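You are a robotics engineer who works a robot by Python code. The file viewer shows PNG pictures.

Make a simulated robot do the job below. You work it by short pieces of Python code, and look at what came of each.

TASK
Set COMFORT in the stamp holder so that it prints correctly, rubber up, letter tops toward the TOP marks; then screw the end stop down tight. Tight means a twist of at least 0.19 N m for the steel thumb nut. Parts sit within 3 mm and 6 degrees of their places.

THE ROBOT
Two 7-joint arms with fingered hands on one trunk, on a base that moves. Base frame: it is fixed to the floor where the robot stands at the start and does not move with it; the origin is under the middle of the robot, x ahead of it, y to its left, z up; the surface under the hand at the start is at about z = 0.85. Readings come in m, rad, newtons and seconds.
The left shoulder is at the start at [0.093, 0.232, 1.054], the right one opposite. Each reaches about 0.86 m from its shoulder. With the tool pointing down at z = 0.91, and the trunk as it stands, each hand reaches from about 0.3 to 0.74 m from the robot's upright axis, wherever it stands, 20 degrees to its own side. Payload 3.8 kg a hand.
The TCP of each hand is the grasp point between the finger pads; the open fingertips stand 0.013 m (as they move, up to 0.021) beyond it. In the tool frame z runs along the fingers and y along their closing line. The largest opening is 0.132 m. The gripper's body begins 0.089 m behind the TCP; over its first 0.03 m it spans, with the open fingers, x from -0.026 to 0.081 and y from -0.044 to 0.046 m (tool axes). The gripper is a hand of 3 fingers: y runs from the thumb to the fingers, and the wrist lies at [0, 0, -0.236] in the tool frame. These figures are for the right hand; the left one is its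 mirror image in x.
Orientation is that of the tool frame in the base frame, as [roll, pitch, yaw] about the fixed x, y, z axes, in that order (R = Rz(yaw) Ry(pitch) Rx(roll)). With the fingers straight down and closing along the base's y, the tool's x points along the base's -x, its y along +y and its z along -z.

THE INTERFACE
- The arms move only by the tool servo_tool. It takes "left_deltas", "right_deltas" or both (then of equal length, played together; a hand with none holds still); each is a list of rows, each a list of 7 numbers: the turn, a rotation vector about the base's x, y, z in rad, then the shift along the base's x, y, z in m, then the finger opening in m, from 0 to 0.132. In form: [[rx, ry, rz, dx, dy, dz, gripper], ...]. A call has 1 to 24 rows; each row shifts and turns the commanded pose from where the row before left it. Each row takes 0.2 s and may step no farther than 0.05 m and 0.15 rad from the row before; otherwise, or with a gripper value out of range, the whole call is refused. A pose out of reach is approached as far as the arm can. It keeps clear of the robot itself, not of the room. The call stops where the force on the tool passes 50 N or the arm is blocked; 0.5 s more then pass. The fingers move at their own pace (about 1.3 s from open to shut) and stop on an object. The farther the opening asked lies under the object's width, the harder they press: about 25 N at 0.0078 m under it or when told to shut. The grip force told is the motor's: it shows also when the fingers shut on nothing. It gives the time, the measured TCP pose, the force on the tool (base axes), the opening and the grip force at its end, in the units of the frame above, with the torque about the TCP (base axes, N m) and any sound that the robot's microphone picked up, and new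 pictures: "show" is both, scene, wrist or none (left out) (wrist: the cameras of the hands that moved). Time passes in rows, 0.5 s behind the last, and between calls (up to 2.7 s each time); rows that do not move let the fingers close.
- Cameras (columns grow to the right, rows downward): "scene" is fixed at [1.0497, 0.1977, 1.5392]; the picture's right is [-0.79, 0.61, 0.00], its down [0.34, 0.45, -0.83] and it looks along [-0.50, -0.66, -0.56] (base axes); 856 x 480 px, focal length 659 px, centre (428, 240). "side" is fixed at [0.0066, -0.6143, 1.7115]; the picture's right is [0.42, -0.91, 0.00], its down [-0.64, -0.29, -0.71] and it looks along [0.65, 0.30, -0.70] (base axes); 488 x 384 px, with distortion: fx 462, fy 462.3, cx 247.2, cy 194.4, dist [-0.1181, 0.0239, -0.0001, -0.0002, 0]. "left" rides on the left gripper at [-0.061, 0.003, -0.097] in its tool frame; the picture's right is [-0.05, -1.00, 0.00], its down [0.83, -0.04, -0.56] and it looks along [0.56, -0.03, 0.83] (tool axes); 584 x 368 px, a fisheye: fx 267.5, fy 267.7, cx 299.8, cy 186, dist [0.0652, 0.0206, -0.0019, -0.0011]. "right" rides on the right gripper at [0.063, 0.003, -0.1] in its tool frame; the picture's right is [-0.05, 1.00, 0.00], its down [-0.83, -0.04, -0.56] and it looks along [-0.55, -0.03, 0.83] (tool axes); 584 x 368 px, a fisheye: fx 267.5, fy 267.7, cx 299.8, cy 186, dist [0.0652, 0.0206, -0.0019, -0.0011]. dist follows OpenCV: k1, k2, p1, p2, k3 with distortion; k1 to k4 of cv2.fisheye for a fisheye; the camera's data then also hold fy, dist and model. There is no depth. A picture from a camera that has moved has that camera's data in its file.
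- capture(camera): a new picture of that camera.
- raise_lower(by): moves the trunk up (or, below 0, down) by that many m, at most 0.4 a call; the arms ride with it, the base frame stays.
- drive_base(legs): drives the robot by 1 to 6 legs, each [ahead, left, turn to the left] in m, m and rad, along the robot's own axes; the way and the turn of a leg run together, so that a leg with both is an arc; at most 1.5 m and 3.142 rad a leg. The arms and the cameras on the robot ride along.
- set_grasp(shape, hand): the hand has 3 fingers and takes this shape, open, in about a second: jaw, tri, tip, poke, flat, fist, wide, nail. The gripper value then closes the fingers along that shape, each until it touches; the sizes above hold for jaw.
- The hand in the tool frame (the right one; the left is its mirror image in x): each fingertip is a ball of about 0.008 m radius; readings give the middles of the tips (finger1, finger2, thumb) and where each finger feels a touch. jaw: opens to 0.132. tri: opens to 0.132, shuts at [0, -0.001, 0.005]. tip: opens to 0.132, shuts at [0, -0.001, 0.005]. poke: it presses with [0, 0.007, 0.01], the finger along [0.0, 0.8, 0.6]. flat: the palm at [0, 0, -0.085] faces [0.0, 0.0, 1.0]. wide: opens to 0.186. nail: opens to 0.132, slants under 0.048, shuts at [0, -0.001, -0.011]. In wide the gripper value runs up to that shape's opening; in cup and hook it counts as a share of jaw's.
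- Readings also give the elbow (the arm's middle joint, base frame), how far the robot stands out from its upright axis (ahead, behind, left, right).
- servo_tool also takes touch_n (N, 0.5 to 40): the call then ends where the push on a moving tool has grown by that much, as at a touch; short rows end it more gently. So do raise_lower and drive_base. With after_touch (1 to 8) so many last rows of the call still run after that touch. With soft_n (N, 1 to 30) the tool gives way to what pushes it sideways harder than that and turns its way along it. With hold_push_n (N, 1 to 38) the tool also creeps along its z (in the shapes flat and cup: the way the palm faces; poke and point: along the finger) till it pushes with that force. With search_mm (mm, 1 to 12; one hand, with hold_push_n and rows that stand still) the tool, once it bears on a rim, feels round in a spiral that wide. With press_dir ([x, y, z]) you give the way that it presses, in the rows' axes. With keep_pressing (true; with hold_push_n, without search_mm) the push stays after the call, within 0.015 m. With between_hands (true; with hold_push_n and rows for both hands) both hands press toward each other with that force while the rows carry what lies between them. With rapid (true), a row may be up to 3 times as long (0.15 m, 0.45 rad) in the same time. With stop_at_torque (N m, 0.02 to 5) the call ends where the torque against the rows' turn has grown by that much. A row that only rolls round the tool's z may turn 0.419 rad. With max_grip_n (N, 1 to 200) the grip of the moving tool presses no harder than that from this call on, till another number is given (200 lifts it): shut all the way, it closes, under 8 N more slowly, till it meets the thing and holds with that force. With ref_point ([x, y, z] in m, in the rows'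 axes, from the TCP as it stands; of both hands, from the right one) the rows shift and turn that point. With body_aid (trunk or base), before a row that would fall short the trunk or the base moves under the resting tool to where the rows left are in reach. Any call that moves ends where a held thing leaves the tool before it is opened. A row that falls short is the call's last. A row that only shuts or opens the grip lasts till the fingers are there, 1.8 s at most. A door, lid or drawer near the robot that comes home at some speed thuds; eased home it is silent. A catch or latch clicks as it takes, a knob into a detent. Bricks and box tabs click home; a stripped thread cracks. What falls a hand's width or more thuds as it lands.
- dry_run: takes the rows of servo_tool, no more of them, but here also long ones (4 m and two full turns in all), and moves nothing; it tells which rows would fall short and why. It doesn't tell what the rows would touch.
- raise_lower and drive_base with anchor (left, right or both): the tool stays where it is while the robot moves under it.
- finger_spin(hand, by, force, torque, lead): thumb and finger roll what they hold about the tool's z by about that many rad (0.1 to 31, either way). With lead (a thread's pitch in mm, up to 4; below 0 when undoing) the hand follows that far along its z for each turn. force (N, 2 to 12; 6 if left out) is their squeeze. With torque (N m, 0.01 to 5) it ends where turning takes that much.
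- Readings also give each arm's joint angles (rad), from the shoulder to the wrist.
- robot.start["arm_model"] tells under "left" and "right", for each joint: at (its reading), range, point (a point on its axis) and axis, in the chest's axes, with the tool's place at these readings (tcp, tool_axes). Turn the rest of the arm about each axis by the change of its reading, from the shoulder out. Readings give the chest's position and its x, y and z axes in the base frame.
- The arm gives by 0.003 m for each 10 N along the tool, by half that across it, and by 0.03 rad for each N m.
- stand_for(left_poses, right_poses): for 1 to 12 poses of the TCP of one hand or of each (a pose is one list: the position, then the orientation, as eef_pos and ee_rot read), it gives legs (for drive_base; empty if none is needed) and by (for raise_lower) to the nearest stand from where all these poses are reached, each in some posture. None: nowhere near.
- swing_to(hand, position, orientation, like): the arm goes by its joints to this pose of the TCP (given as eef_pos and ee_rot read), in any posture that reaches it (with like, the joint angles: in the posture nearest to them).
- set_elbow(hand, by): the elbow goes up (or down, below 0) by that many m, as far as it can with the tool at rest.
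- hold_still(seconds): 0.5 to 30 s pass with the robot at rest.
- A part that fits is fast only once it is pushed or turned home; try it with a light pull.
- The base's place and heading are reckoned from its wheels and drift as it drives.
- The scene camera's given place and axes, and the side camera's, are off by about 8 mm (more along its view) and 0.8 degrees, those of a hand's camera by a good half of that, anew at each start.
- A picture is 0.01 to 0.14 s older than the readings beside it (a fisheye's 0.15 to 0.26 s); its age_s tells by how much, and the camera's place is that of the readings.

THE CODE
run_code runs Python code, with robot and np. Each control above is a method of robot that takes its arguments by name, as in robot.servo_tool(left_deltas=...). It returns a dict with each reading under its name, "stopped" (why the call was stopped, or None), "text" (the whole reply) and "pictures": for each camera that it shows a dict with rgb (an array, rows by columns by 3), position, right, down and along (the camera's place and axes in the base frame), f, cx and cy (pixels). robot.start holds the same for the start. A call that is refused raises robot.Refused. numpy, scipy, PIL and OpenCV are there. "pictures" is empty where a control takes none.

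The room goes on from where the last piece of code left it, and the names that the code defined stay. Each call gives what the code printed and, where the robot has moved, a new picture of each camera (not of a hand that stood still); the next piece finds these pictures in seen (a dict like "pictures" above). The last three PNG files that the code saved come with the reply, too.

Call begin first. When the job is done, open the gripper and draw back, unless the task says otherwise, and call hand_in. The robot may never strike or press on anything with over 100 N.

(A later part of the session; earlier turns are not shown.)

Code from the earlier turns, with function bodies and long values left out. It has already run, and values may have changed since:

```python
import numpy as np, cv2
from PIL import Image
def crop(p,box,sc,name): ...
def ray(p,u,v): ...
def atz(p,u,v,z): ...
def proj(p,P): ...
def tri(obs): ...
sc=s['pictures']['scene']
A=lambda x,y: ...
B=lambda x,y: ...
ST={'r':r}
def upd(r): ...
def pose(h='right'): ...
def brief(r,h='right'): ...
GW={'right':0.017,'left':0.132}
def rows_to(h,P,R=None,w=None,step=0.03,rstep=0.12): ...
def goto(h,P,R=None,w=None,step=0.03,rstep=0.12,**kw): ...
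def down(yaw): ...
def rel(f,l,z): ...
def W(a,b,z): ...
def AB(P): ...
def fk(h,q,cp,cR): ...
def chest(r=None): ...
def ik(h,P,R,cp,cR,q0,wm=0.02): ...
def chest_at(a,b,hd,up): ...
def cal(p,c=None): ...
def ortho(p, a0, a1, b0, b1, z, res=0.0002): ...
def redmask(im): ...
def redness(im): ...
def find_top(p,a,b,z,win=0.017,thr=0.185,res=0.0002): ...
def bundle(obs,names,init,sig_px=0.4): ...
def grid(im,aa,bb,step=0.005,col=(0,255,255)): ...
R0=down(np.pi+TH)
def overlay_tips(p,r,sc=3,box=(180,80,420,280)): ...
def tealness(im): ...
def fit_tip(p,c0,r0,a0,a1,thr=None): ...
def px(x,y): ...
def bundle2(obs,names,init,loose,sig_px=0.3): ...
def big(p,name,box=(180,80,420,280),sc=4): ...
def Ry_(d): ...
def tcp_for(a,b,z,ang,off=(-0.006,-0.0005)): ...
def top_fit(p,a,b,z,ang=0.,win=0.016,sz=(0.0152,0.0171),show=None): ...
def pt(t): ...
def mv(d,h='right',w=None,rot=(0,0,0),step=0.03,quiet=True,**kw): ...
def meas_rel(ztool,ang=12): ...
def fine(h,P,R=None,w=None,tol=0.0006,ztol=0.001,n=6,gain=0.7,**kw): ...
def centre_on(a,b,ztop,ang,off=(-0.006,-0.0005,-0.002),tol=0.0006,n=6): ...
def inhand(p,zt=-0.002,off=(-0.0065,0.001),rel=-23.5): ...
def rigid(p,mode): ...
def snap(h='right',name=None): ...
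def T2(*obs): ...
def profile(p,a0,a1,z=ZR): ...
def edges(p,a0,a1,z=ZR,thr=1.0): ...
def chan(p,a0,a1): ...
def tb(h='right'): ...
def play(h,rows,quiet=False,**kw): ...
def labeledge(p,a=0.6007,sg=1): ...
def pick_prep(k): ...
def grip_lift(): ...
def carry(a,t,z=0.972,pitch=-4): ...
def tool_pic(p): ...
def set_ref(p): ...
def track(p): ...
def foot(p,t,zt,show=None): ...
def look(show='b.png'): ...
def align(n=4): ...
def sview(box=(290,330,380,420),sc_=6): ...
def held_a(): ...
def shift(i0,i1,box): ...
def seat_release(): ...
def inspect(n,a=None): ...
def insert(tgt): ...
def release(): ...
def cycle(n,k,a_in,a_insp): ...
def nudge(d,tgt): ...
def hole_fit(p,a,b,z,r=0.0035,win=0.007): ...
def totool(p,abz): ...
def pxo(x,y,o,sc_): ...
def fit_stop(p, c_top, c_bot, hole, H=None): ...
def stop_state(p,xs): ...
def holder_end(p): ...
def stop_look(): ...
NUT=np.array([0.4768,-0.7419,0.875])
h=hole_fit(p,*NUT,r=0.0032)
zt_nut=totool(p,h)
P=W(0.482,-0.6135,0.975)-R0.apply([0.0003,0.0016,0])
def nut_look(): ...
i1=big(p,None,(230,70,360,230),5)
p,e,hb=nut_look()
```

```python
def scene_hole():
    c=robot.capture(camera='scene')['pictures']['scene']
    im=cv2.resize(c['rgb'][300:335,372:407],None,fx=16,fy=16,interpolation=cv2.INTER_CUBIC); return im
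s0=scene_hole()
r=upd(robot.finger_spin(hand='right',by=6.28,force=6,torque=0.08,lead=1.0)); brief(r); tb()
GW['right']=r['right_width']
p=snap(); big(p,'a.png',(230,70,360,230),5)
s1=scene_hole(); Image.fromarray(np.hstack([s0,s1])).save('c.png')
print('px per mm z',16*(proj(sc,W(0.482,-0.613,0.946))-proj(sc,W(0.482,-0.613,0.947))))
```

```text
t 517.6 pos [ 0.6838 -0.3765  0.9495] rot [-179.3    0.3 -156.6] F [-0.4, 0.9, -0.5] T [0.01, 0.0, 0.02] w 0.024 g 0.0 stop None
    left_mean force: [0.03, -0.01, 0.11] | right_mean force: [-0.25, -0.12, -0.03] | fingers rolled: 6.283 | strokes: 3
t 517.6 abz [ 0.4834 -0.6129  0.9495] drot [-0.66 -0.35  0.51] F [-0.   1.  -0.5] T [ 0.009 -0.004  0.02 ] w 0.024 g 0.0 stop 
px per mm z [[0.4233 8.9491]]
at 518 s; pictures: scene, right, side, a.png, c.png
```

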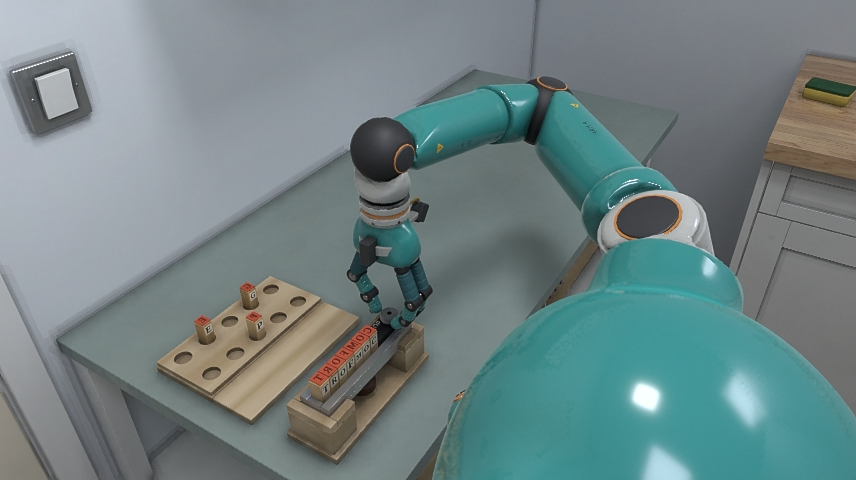

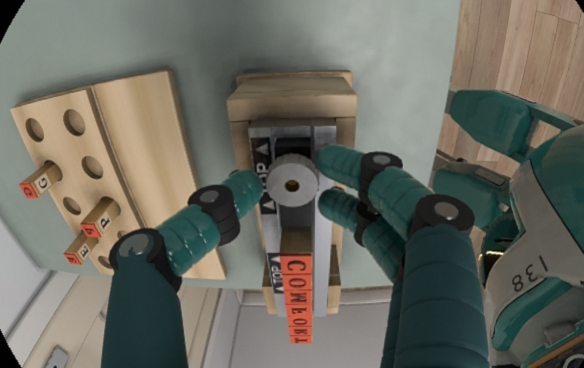

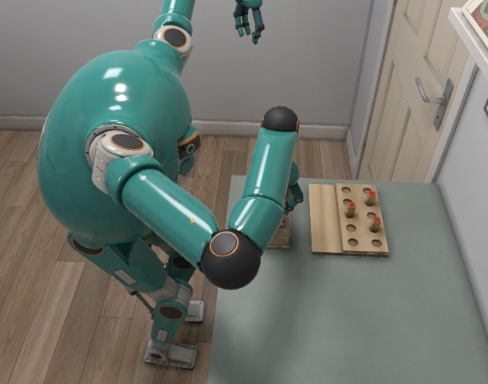

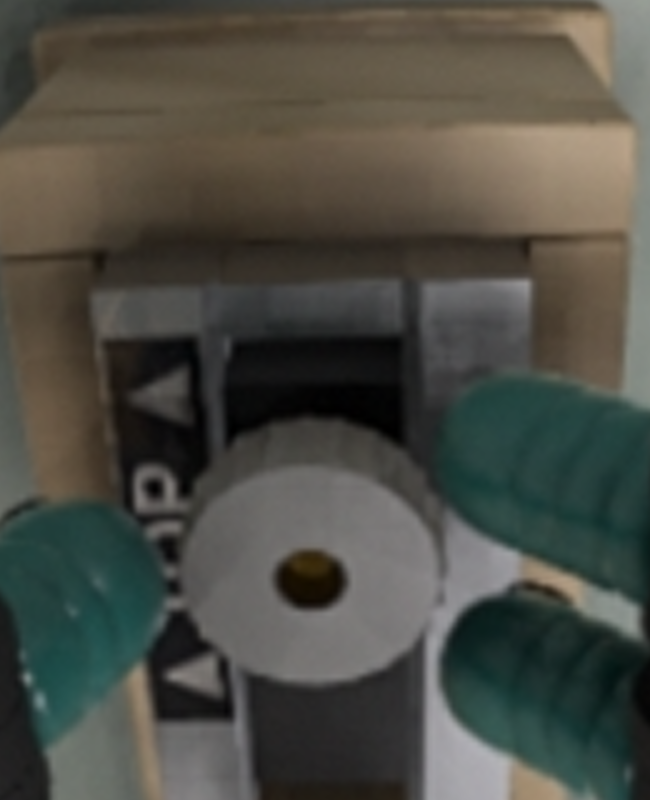

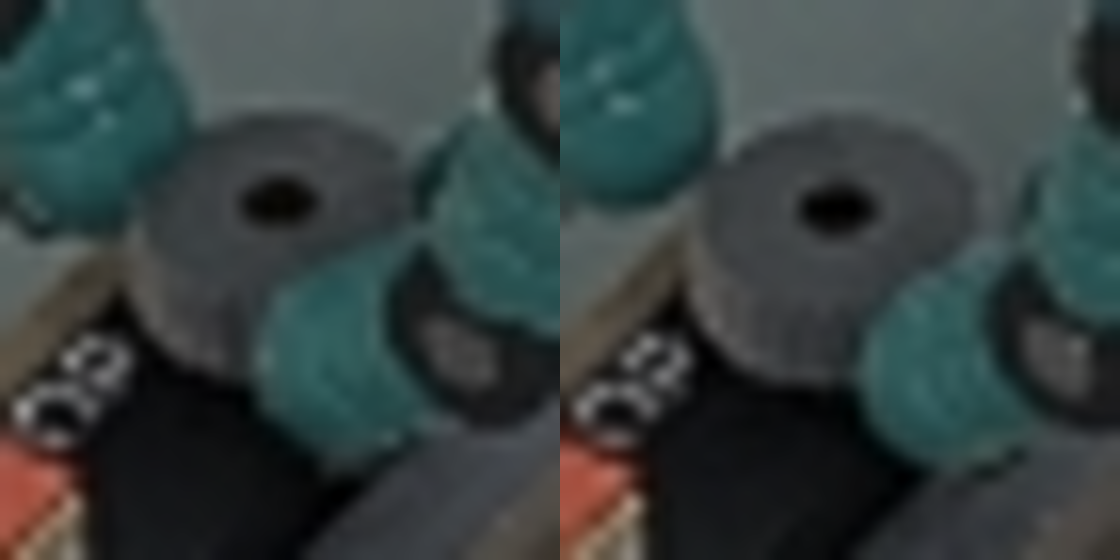

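```python
print(ST['r']['right_elbow'],ST['r']['right_joint angles'],ST['r']['right_fingertips'])
play('right',[[0,0,0,0,0,0,0.030]],quiet=True)
def centre_nut(zt,n=5,off=(0,0.0012),R=None):
    R=R or R0
    for i in range(n):
        p=snap(); he=holder_end(p); stud=np.array([he[0]+0.0195,he[1]-0.0002])
        cur=AB(p['tcp']+p['R'].apply([*off,0])); e=np.r_[stud-cur[:2],zt-cur[2]]; print(e,'%.4f'%he[2])
        if np.hypot(*e[:2])<0.0007 and abs(e[2])<0.0008: break
        if i<n-1: goto('right',pose()[0]+0.8*W(*e),R,step=0.002,touch_n=4,quiet=True)
centre_nut(0.9455); tb()
r=upd(robot.finger_spin(hand='right',by=18.85,force=6,torque=0.06,lead=1.0)); brief(r); tb()
GW['right']=r['right_width']
p=snap(); big(p,'a.png',(230,70,360,230),5)
s2=scene_hole(); Image.fromarray(np.hstack([s1,s2])).save('c.png')
```

```text
[0.3862, -0.4197, 1.1413] [1.649, 1.223, -0.939, 2.274, -1.41, 1.703, 1.408] [[0.0127, 0.0199, 0.0051], [-0.0115, 0.0206, 0.0054], [0.0002, -0.0215, 0.0045]]
[-0.0002 -0.0008 -0.0046] 0.0439
[-0.0008 -0.0005  0.0013] 0.0434
[-0.0001  0.0003 -0.0008] 0.0436
t 521.8 abz [ 0.4818 -0.6146  0.9467] drot [-0.21  0.   -0.23] F [-0.1  0.3 -0.7] T [ 0.007 -0.035 -0.04 ] w 0.0294 g 0.0 stop 
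t 584.3 pos [ 0.683  -0.3781  0.9511] rot [-180.    -0.3  132.9] F [0.8, 0.4, 0.1] T [0.02, 0.0, -0.02] w 0.025 g 0.2 stop None
    left_mean force: [0.2, -0.03, 0.05] | right_mean force: [-0.39, -0.05, 0.85] | fingers rolled: 16.93 | strokes: 6
t 584.3 abz [ 0.482  -0.6141  0.9511] drot [  0.18   0.32 -70.03] F [0.9 0.1 0.1] T [ 0.018 -0.008 -0.02 ] w 0.025 g 0.2 stop
at 585 s; pictures: scene, right, side, a.png, c.png
```

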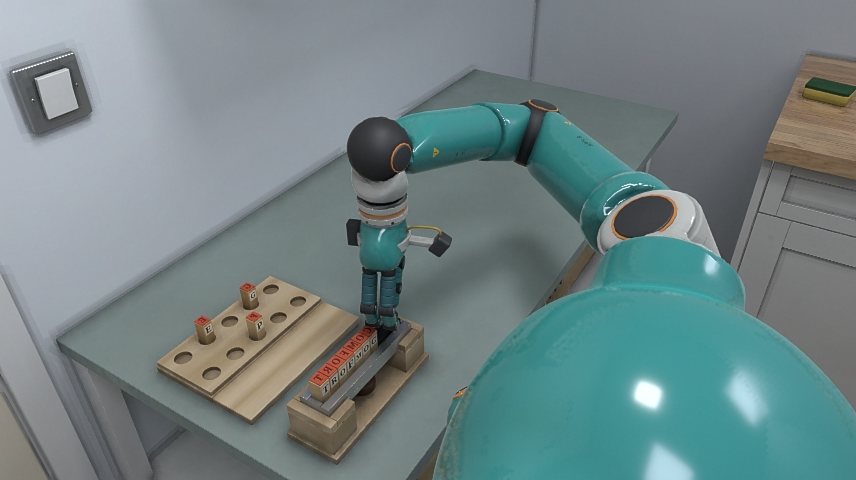

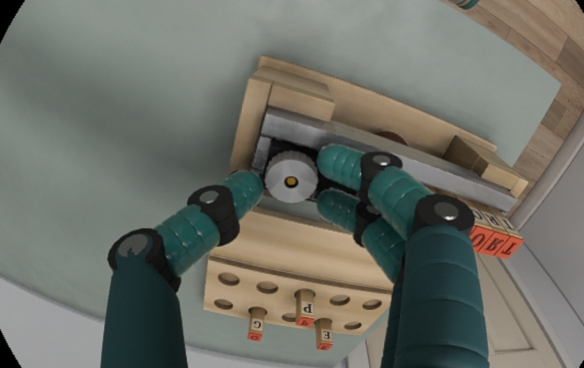

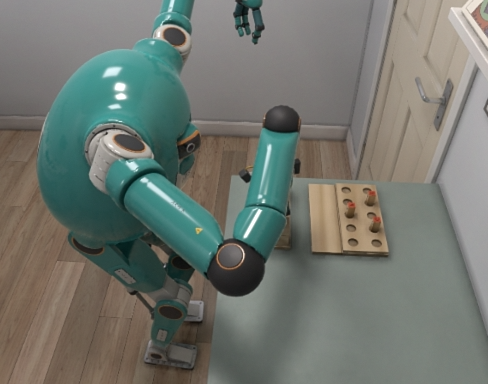

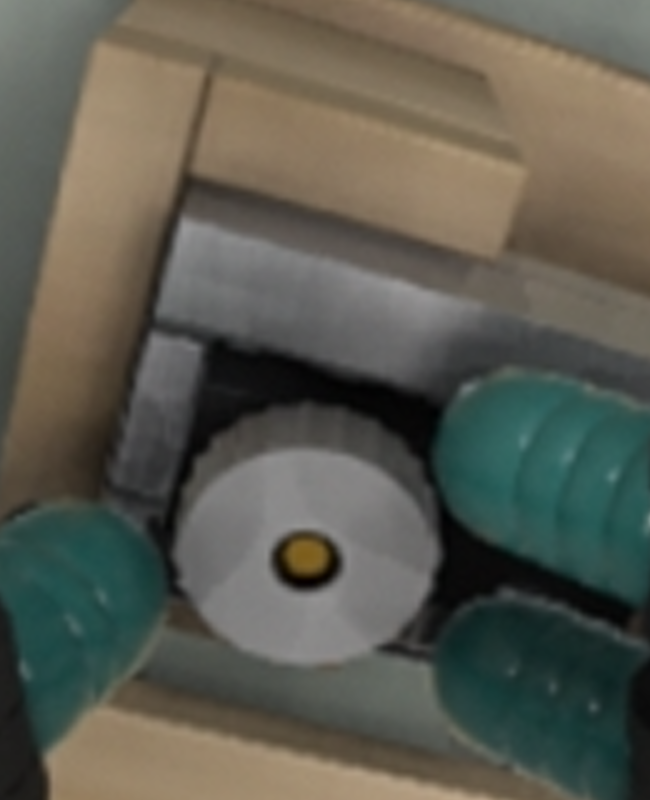

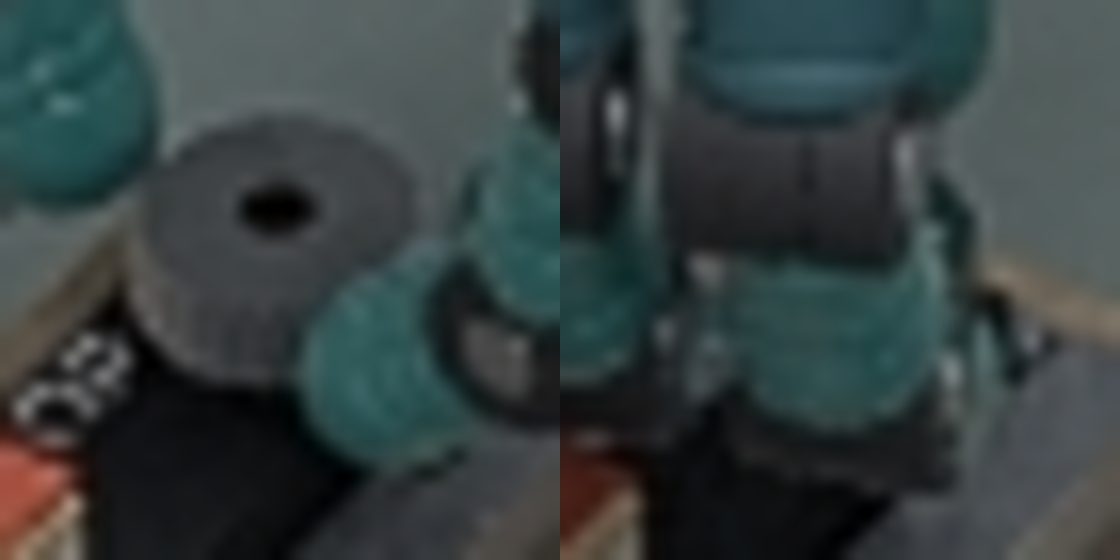

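```python
print(r['text'])
mv((0,0,0.035),step=0.007,touch_n=5); tb()
goto('right',W(0.50,-0.615,0.99),R0,0.05,quiet=True)
p,im=inspect(7,0.575); p2,im2=inspect(7,0.535)
Image.fromarray(np.vstack([im,im2])).save('a.png')
goto('right',W(0.478,-0.70,0.99),R0,0.04,quiet=True)
crop(robot.capture(camera='scene')['pictures']['scene'],(290,290,440,430),7,'c.png')
s3=scene_hole(); Image.fromarray(np.hstack([s1,s3])).save('b.png')
```

```text
t: 584.3
left_eef_pos: [1.1222, -0.1017, 1.1207]
left_ee_rot: [3.141, 0.001, 2.541]
left_contact_force: [0.7, -0.3, 0.9]
left_mean force: [0.2, -0.03, 0.05]
left_ft_torque: [-0.01, 0.0, -0.03]
left_width: 0.041
left_grip_force: 0.0
left_shape: jaw
left_fingertips: [[-0.0117, 0.0276, 0.0053], [0.0123, 0.0273, 0.0051], [-0.0002, -0.0293, 0.0041]]
left_joint angles: [1.524, 2.046, -0.463, 2.217, -0.827, 1.868, -0.134]
left_elbow: [1.2289, 0.1591, 1.251]
right_eef_pos: [0.683, -0.3781, 0.9511]
right_ee_rot: [-3.141, -0.006, 2.319]
right_contact_force: [0.8, 0.4, 0.1]
right_mean force: [-0.39, -0.05, 0.85]
right_ft_torque: [0.02, 0.0, -0.02]
right_width: 0.025
right_grip_force: 0.2
right_shape: tip
right_fingertips: [[0.0122, 0.02, 0.0042], [-0.0123, 0.0195, 0.0045], [-0.0002, -0.0204, 0.0046]]
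right_joint angles: [1.518, 1.136, -0.784, 2.253, -1.445, 1.831, 2.651]
right_elbow: [0.4005, -0.4213, 1.1052]
trunk travel left (down, up): [-0.416, 0.066]
robot x, y, heading: [0.706, 0.0352, -1.2]
stands out: [0.418, 0.28, 0.611, 0.521]
chest position: [0.7129, 0.01, 1.1185]
chest axes: [[0.339, -0.8676, -0.3639], [0.9314, 0.3639, 0.0], [0.1324, -0.3389, 0.9314]]
fingers rolled: 16.93
strokes: 6
t 586.7 abz [ 0.483  -0.6122  0.9857] drot [  0.01   0.29 -70.15] F [-0.8 -0.7 -0.3] T [-0.008 -0.018  0.01 ] w 0.0253 g 0.1 stop 
label off 0.00045000000000039453 cam [ 0.5088 -0.6129  1.0878]
label off 7.500000000043583e-05 cam [ 0.4685 -0.6107  1.0854]
at 593 s; pictures: scene, right, side, a.png, c.png, b.png
```

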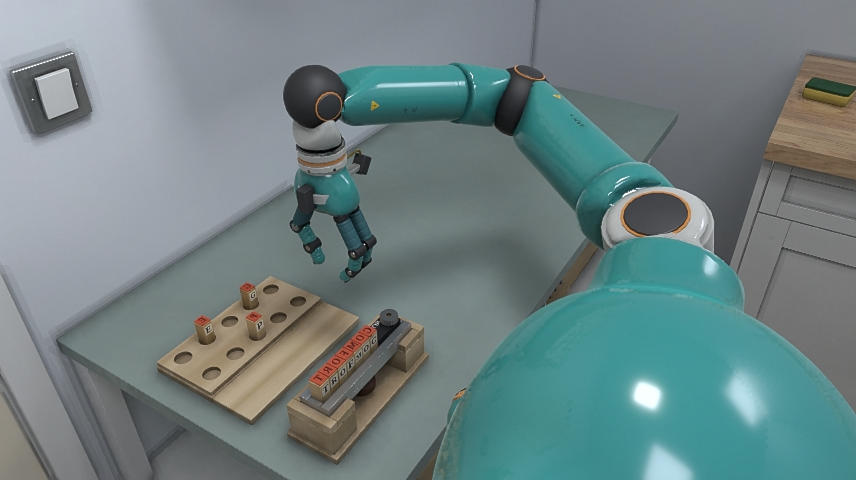

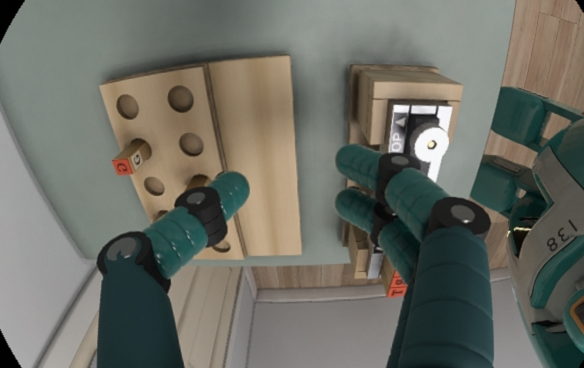

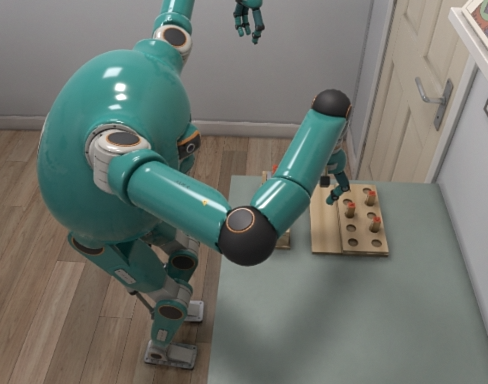

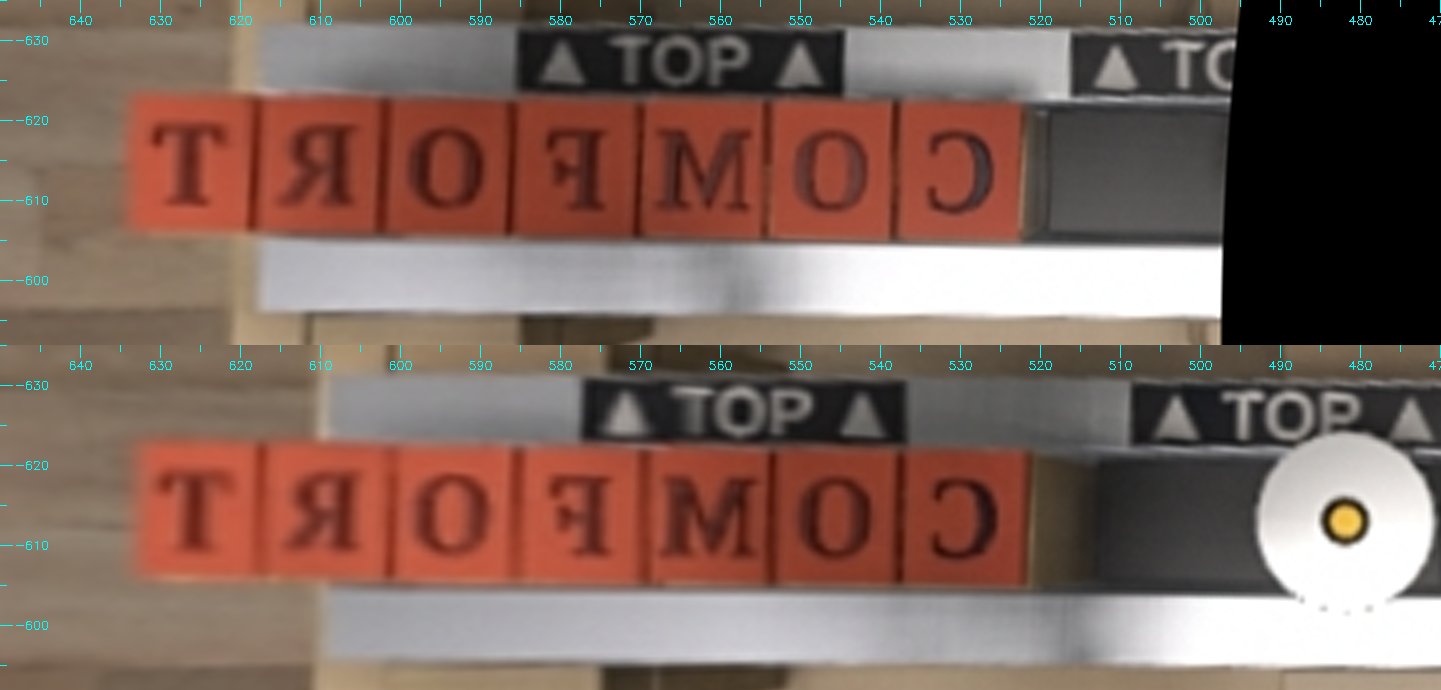

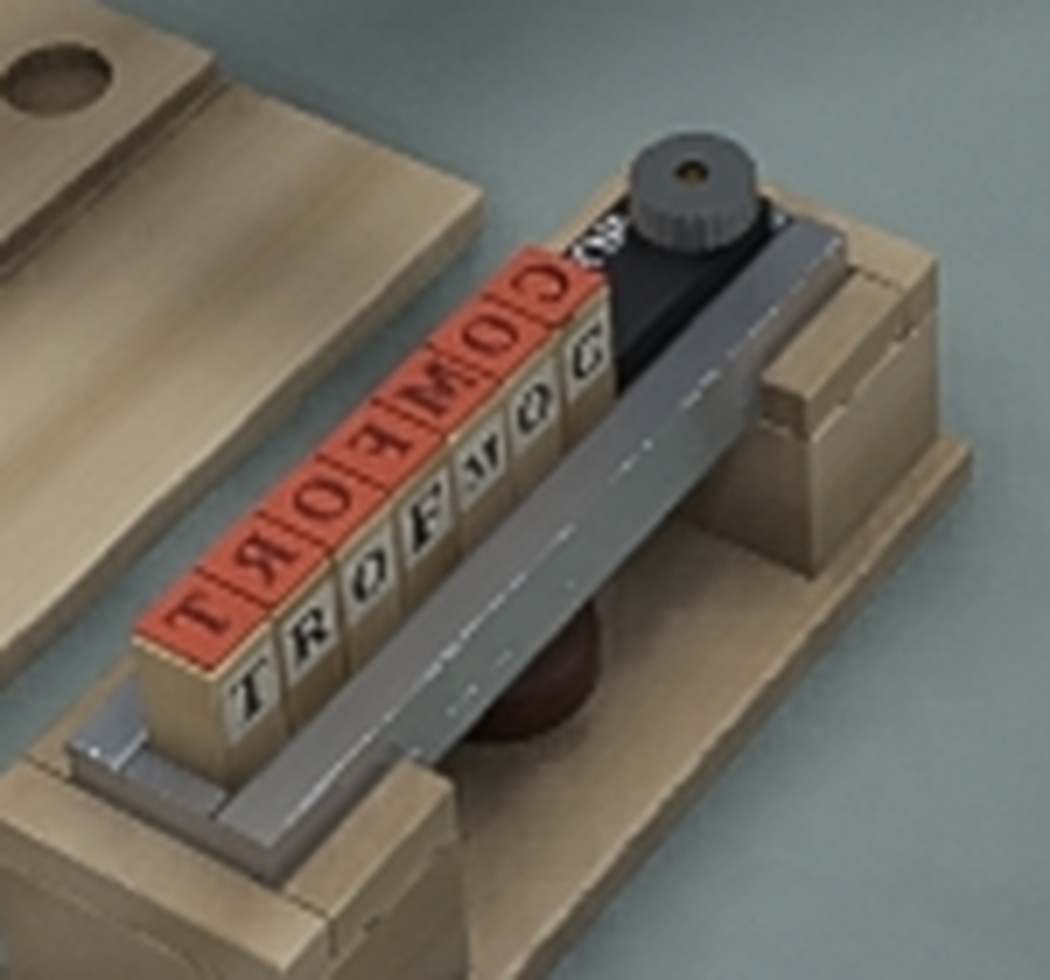

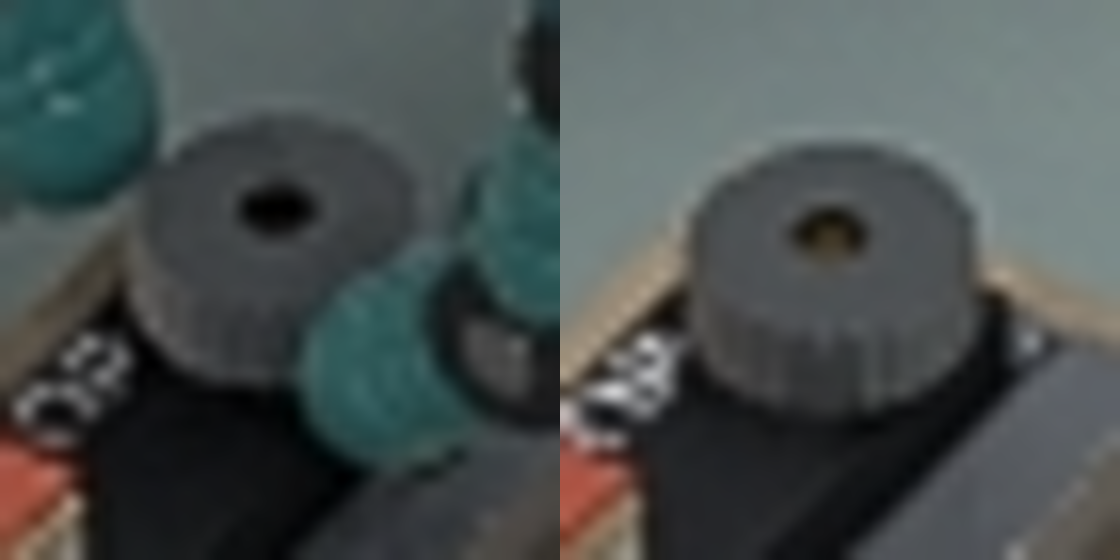

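```python
goto('right',W(0.482,-0.6148,0.985),R0,0.030,quiet=True)
goto('right',W(0.482,-0.6148,0.957),R0,0.030,step=0.01,quiet=True)
centre_nut(0.957,n=3)
mv((0,0,-0.014),step=0.002,touch_n=4); tb()
centre_nut(0.9425); tb()
OFFN=np.array([0,0.0012,0])
def yaw_now(): return np.degrees((pose()[1]*R0.inv()).as_rotvec()[2])
AX=pose()[0]+pose()[1].apply(OFFN); print('axis',AB(AX))
def turn(deg,w,rate=8,dz=0,**kw):
    n=max(1,int(np.ceil(abs(deg)/rate))); ref=list(pose()[1].apply(OFFN))
    rows=[[0,0,np.radians(deg)/n,0,0,dz/n,w]]*n
    return play('right',rows,quiet=True,ref_point=ref,**kw)
def rewind(to=52,z=None):
    play('right',[[0,0,0,0,0,0,0.029]],quiet=True)
    turn(to-yaw_now(),0.029,rate=8)
    R=Ry_(to); P=AX-R.apply(OFFN)
    if z: P[2]=z
    fine('right',P,R,0.029,tol=0.0008,ztol=0.0008,n=2,step=0.002)
def stroke(g=8,tq=0.08,rate=6,to=-35):
    play('right',[[0,0,0,0,0,0,0.0]],max_grip_n=g,quiet=True); upd(robot.hold_still(seconds=0.5))
    y0=yaw_now(); print(' grip',ST['r']['right_width'],ST['r']['right_grip_force'],np.round(AB(ST['r']['right_mean force']),1),ST['r'].get('right_touch'))
    r=turn(to-y0,0.0,rate=rate,dz=(to-y0)/360*0.001,stop_at_torque=tq); tb(); return r
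rewind(); tb(); r=stroke()
p=snap(); big(p,'a.png');
crop(robot.capture(camera='scene')['pictures']['scene'],(330,270,440,370),8,'c.png')
```

```text
[ 0.0023 -0.0007  0.0014] 0.0435
[-0.001  -0.0007  0.0012] 0.0433
[ 0.     -0.0017 -0.0008] 0.0438
t 600.1 abz [ 0.4807 -0.6123  0.9438] drot [ 0.38  0.23 -0.01] F [-0.3  0.2 -0.1] T [ 0.001 -0.022 -0.01 ] w 0.0314 g 0.0 stop 
[ 0.0007 -0.002  -0.0009] 0.0437
[-0.0001 -0.0009 -0.0009] 0.0434
[ 0.0006  0.0005 -0.0002] 0.0440
[-0.0001 -0.0001 -0.0009] 0.0440
[-0.0006  0.0002 -0.0001] 0.0437
t 604.8 abz [ 0.4825 -0.6156  0.9434] drot [ 0.15  0.11 -0.35] F [ 0.4 -0.5 -0.4] T [0.004 0.009 0.03 ] w 0.0314 g 0.0 stop 
axis [ 0.4825 -0.6144  0.9434]
t 609.0 abz [ 0.484  -0.6156  0.9437] drot [-0.25 -0.25 52.02] F [-0.1 -0.5 -0.2] T [0.   0.   0.03] w 0.0286 g 0.1 stop 
 grip 0.0152 5.4 [0.3 0.2 0.2] [[0.007, 0.0103, 0.005], [-0.009, 0.0118, 0.0058], [-0.0004, -0.0099, 0.004]]
t 612.5 pos [ 0.6825 -0.3815  0.9443] rot [-179.7   -0.3 -139.1] F [-1.4, -0.7, -0.7] T [0.01, 0.1, -0.01] w 0.0153 g 8.5 stop stopped in row 8 (right hand): the torque grew by the amount asked; the commanded pose is now the measured one
    right_touch: [[0.0069, 0.0124, 0.012], [-0.0091, 0.0122, 0.0059], [-0.0004, -0.0097, 0.0033]] | right joints allow a turn about the tool's z of: [1.92, -4.014] | stopped in row 8 (right hand): the torque grew by the amount asked; the commanded pose is now the measured one
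t 612.5 abz [ 0.4803 -0.617   0.9443] drot [-0.31  0.3  17.99] F [-1.6 -0.1 -0.7] T [ 0.048  0.088 -0.01 ] w 0.0153 g 8.5 stop stopped in row 8 (right hand): the torque grew by the amount asked; the com
at 613 s; pictures: scene, right, side, a.png, c.png
```

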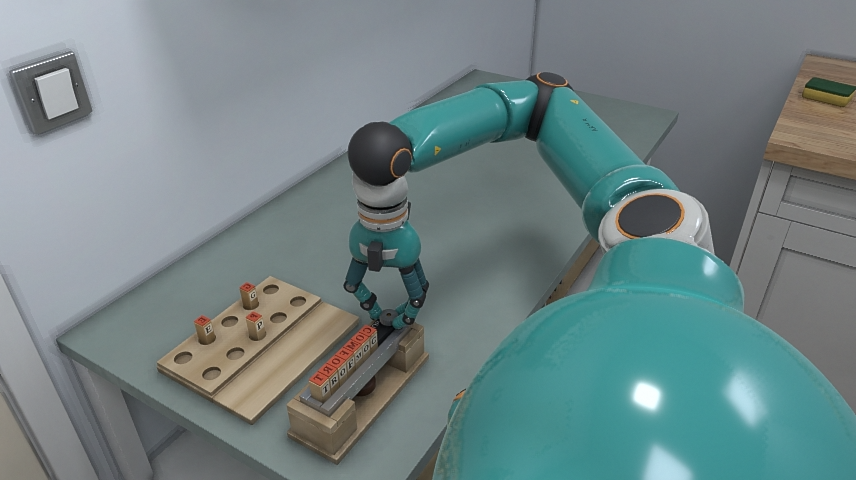

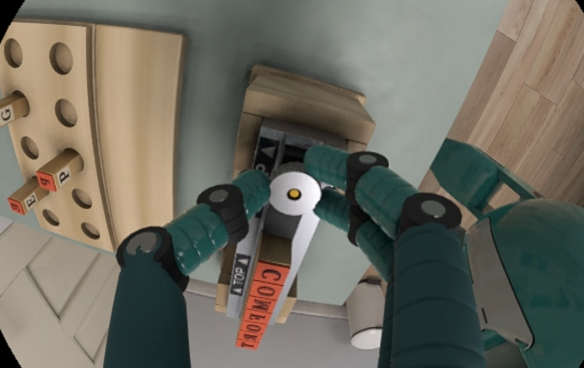

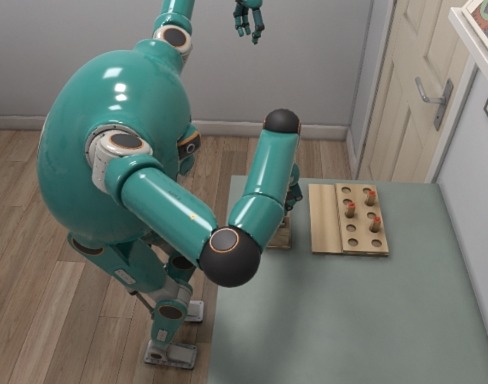

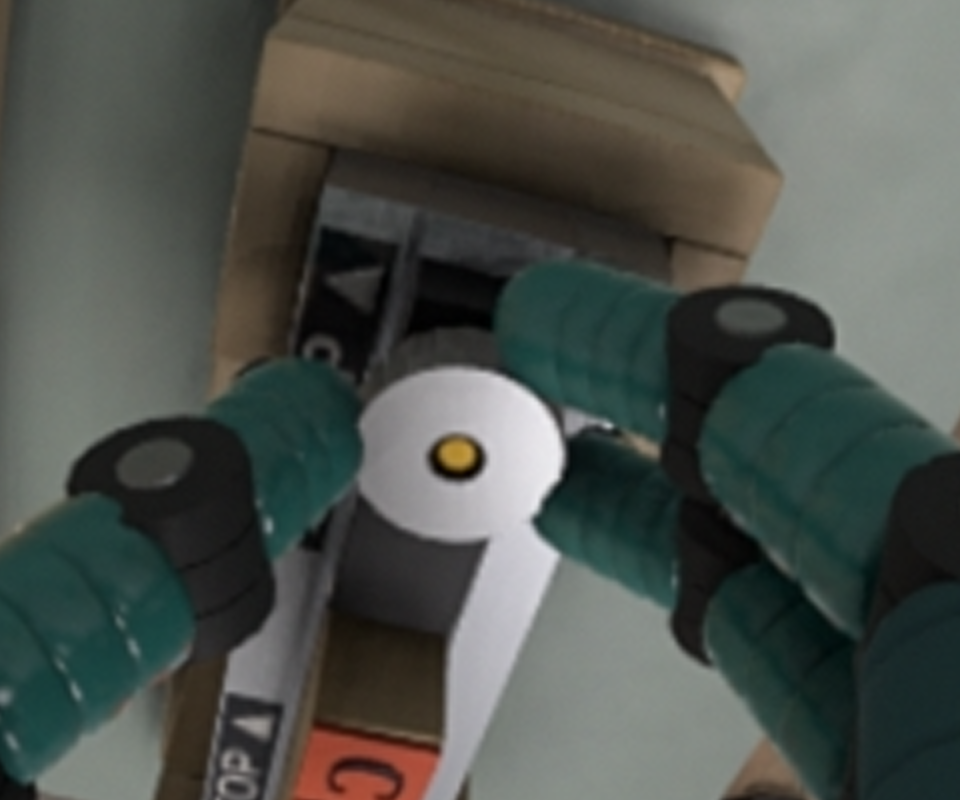

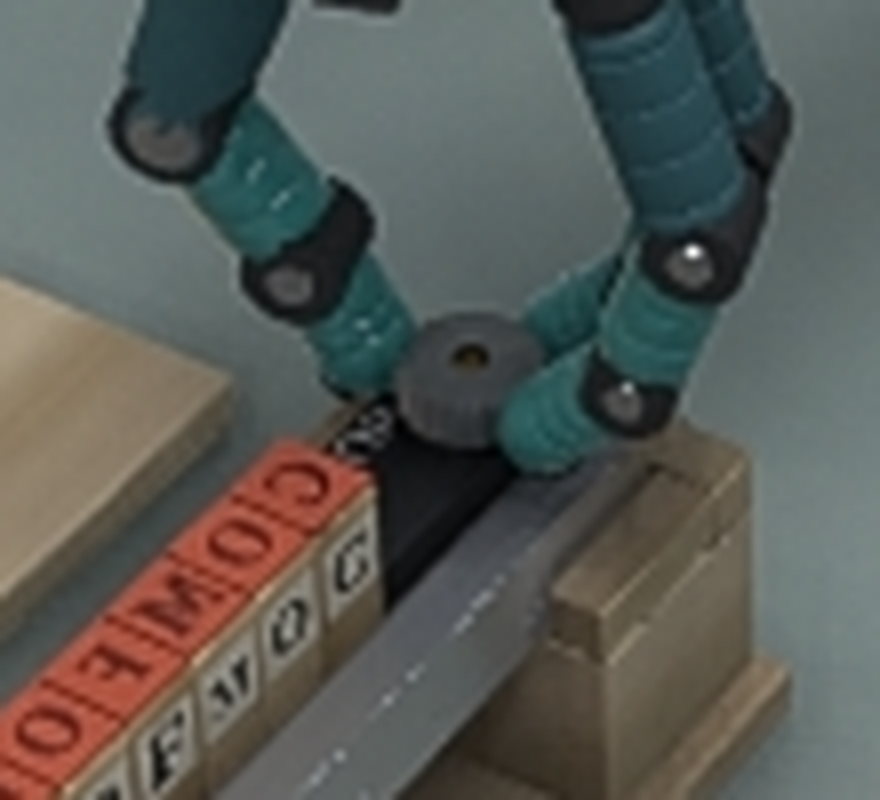

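```python
def stroke(g=8,tq=0.08,rate=6,to=-35):
    play('right',[[0,0,0,0,0,0,0.0]],max_grip_n=g,quiet=True); upd(robot.hold_still(seconds=0.5))
    y0=yaw_now()
    r=turn(to-y0,0.0,rate=rate,dz=0,stop_at_torque=tq); tb(); print('    ',r.get('right_touch')); return r
def play(h,rows,quiet=False,**kw):
    for i in range(0,len(rows),24):
        r=upd(robot.servo_tool(**{h+'_deltas':rows[i:i+24]},**kw))
        GW[h]=rows[min(i+23,len(rows)-1)][6]
        if r['stopped']: break
    if not quiet or (r['stopped'] and 'asked' not in r['stopped']) or 'out of reach' in r['text'] or 'sound' in r['text'] or 'heard' in r['text']: brief(r,h)
    return r
play('right',[[0,0,0,0,0,0,0.029]],quiet=True); mv((0,0,0.003))
AX[2]=0.947
ims=[]
for k in range(4):
    rewind(); ims.append(scene_hole()); r=stroke()
    if r['stopped']: break
Image.fromarray(np.hstack(ims)).resize((len(ims)*400,400)).save('b.png')
p=snap(); big(p,'a.png');
```

```text
t 623.5 abz [ 0.48   -0.6144  0.9482] drot [  0.14   0.32 -34.79] F [-2.6  4.2 -0.1] T [0.012 0.028 0.09 ] w 0.0141 g 7.3 stop 
     [[0.0068, 0.0111, 0.0051], [-0.0073, 0.0124, 0.0064], [0.0007, -0.01, 0.0068]]
t 633.0 abz [ 0.4839 -0.6162  0.9479] drot [-0.03  0.42 32.77] F [0.8 0.9 0.6] T [ 0.001 -0.022  0.06 ] w 0.0146 g 8.2 stop stopped in row 4 (right hand): the torque grew by the amount asked; the com
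     [[0.0078, 0.0111, 0.0058], [-0.0092, 0.0121, 0.0062], [0.0007, -0.0097, 0.0063]]
at 633 s; pictures: scene, right, side, b.png, a.png
```

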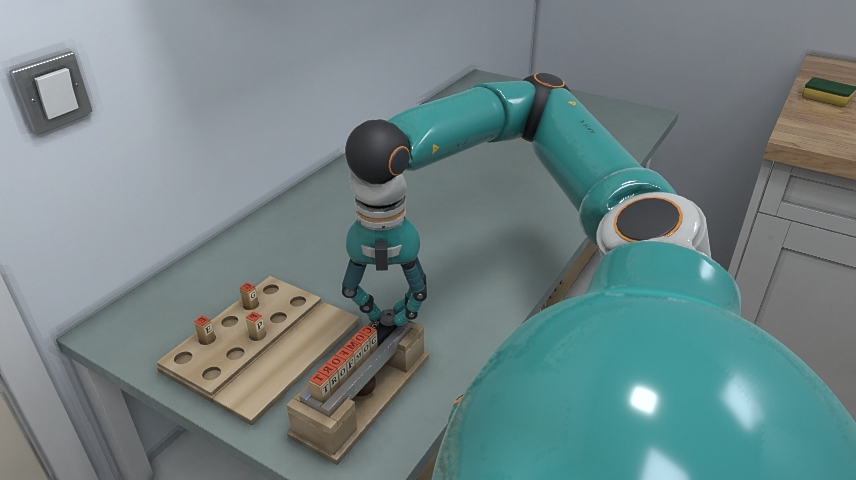

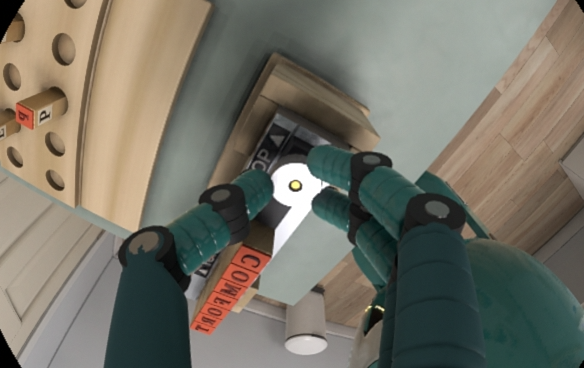

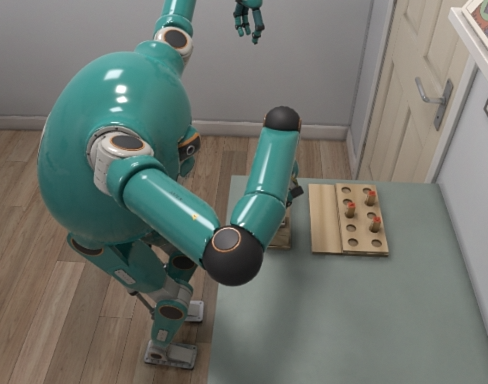

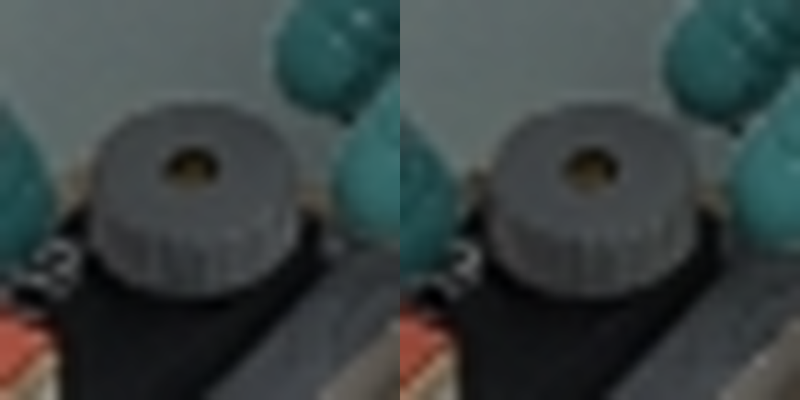

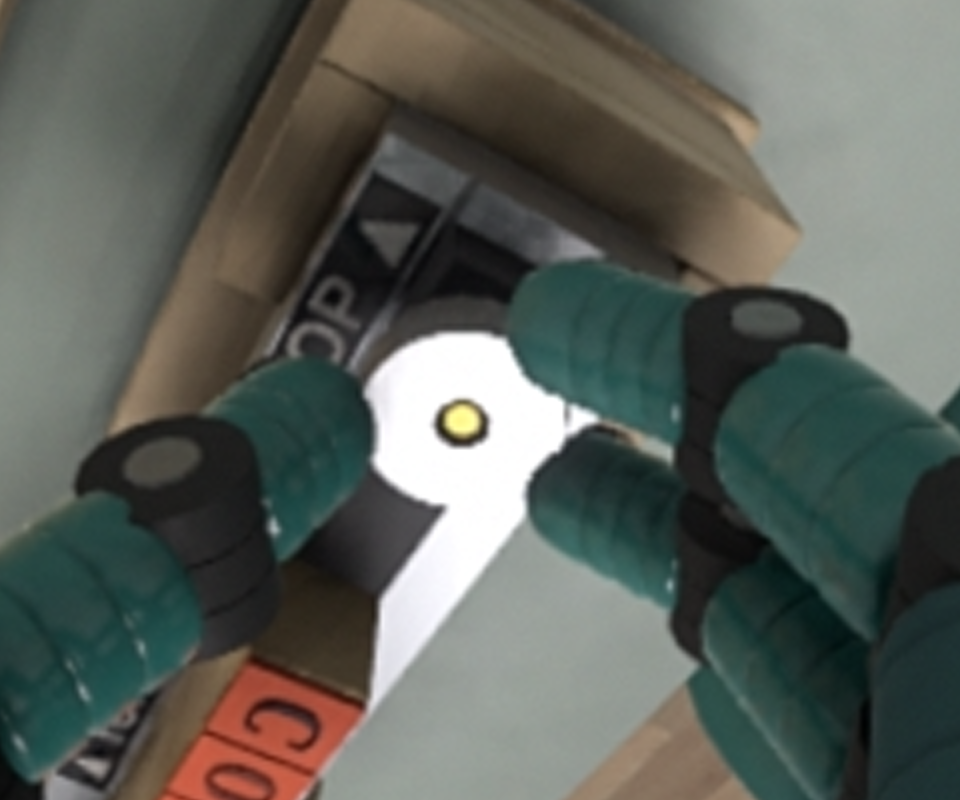

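```python
AX[2]=0.9465
rewind(to=7)
centre_nut(0.9442,R=Ry_(7),n=4); tb()
sc0=robot.capture(camera='scene')['pictures']['scene']['rgb'].copy()
def tq(n=4):
    T=[];F=[]
    for i in range(n):
        r=upd(robot.hold_still(seconds=0.5)); T.append(r['right_ft_torque']); F.append(r['right_mean force'])
    return np.mean(T,0),np.mean(F,0)
T0,F0=tq(6); print('zero',T0,F0)
play('right',[[0,0,0,0,0,0,0.0]],max_grip_n=25,quiet=True); upd(robot.hold_still(seconds=1)); tb(); print(ST['r'].get('right_touch'),tq())
for k in range(9):
    r=turn(-2,0.0,rate=1,stop_at_torque=0.2); T,F=tq(3)
    print('yaw %.1f'%yaw_now(),'Tz %.3f'%T[2],'F',np.round(AB(F),1),'g',ST['r']['right_grip_force'],'w',ST['r']['right_width'],'z %.4f'%pose()[0][2],r['stopped'])
    if T[2]>0.245 or r['stopped']: break
print(ST['r'].get('right_touch'))
p=snap(); big(p,'a.png');
```

```text
[-0.0007  0.0005 -0.0023] 0.0438
[-0.0004 -0.0001  0.0002] 0.0439
t 639.0 abz [ 0.4829 -0.6142  0.9444] drot [0.03 0.06 6.87] F [ 0.1 -0.7  0. ] T [-0.017 -0.015  0.01 ] w 0.0279 g 0.1 stop 
zero [ 0.0083  0.005  -0.0033] [-0.005  -0.0317 -0.0283]
t 644.1 abz [ 0.4828 -0.6145  0.9439] drot [0.14 0.07 6.87] F [-0.8  0.9  0.6] T [0.035 0.007 0.02 ] w 0.017 g 24.8 stop 
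[[0.0091, 0.0106, 0.0054], [-0.0079, 0.0116, 0.0053], [-0.0005, -0.0097, 0.0031]] (array([0.04  , 0.005 , 0.0275]), array([-0.3325,  0.6525,  0.165 ]))
yaw 5.2 Tz 0.037 F [0.2 0.4 0. ] g 17.6 w 0.0165 z 0.9444 None
yaw 3.1 Tz 0.067 F [ 0.6  0.4 -0.4] g 25.1 w 0.0164 z 0.9444 None
yaw 1.1 Tz 0.090 F [-0.   0.6 -0.1] g 25.4 w 0.0164 z 0.9435 None
yaw -0.7 Tz 0.107 F [ 0.2  0.9 -0.1] g 25.0 w 0.0166 z 0.9437 None
yaw -2.6 Tz 0.113 F [ 1.   0.8 -0.6] g 24.9 w 0.0166 z 0.9457 None
yaw -4.7 Tz 0.120 F [ 0.2  0.4 -0.2] g 24.7 w 0.0166 z 0.9457 None
yaw -6.8 Tz 0.113 F [ 2.2  1.1 -0.2] g 24.7 w 0.0166 z 0.9457 None
yaw -9.0 Tz 0.123 F [ 0.8  0.8 -0.7] g 25.0 w 0.0166 z 0.9456 None
yaw -10.7 Tz 0.120 F [ 0.2  0.7 -0.2] g 24.9 w 0.0167 z 0.9456 None
[[0.0092, 0.0109, 0.0047], [-0.0072, 0.0121, 0.0039], [0.0009, -0.0101, 0.0038]]
at 667 s; pictures: scene, right, side, a.png
```

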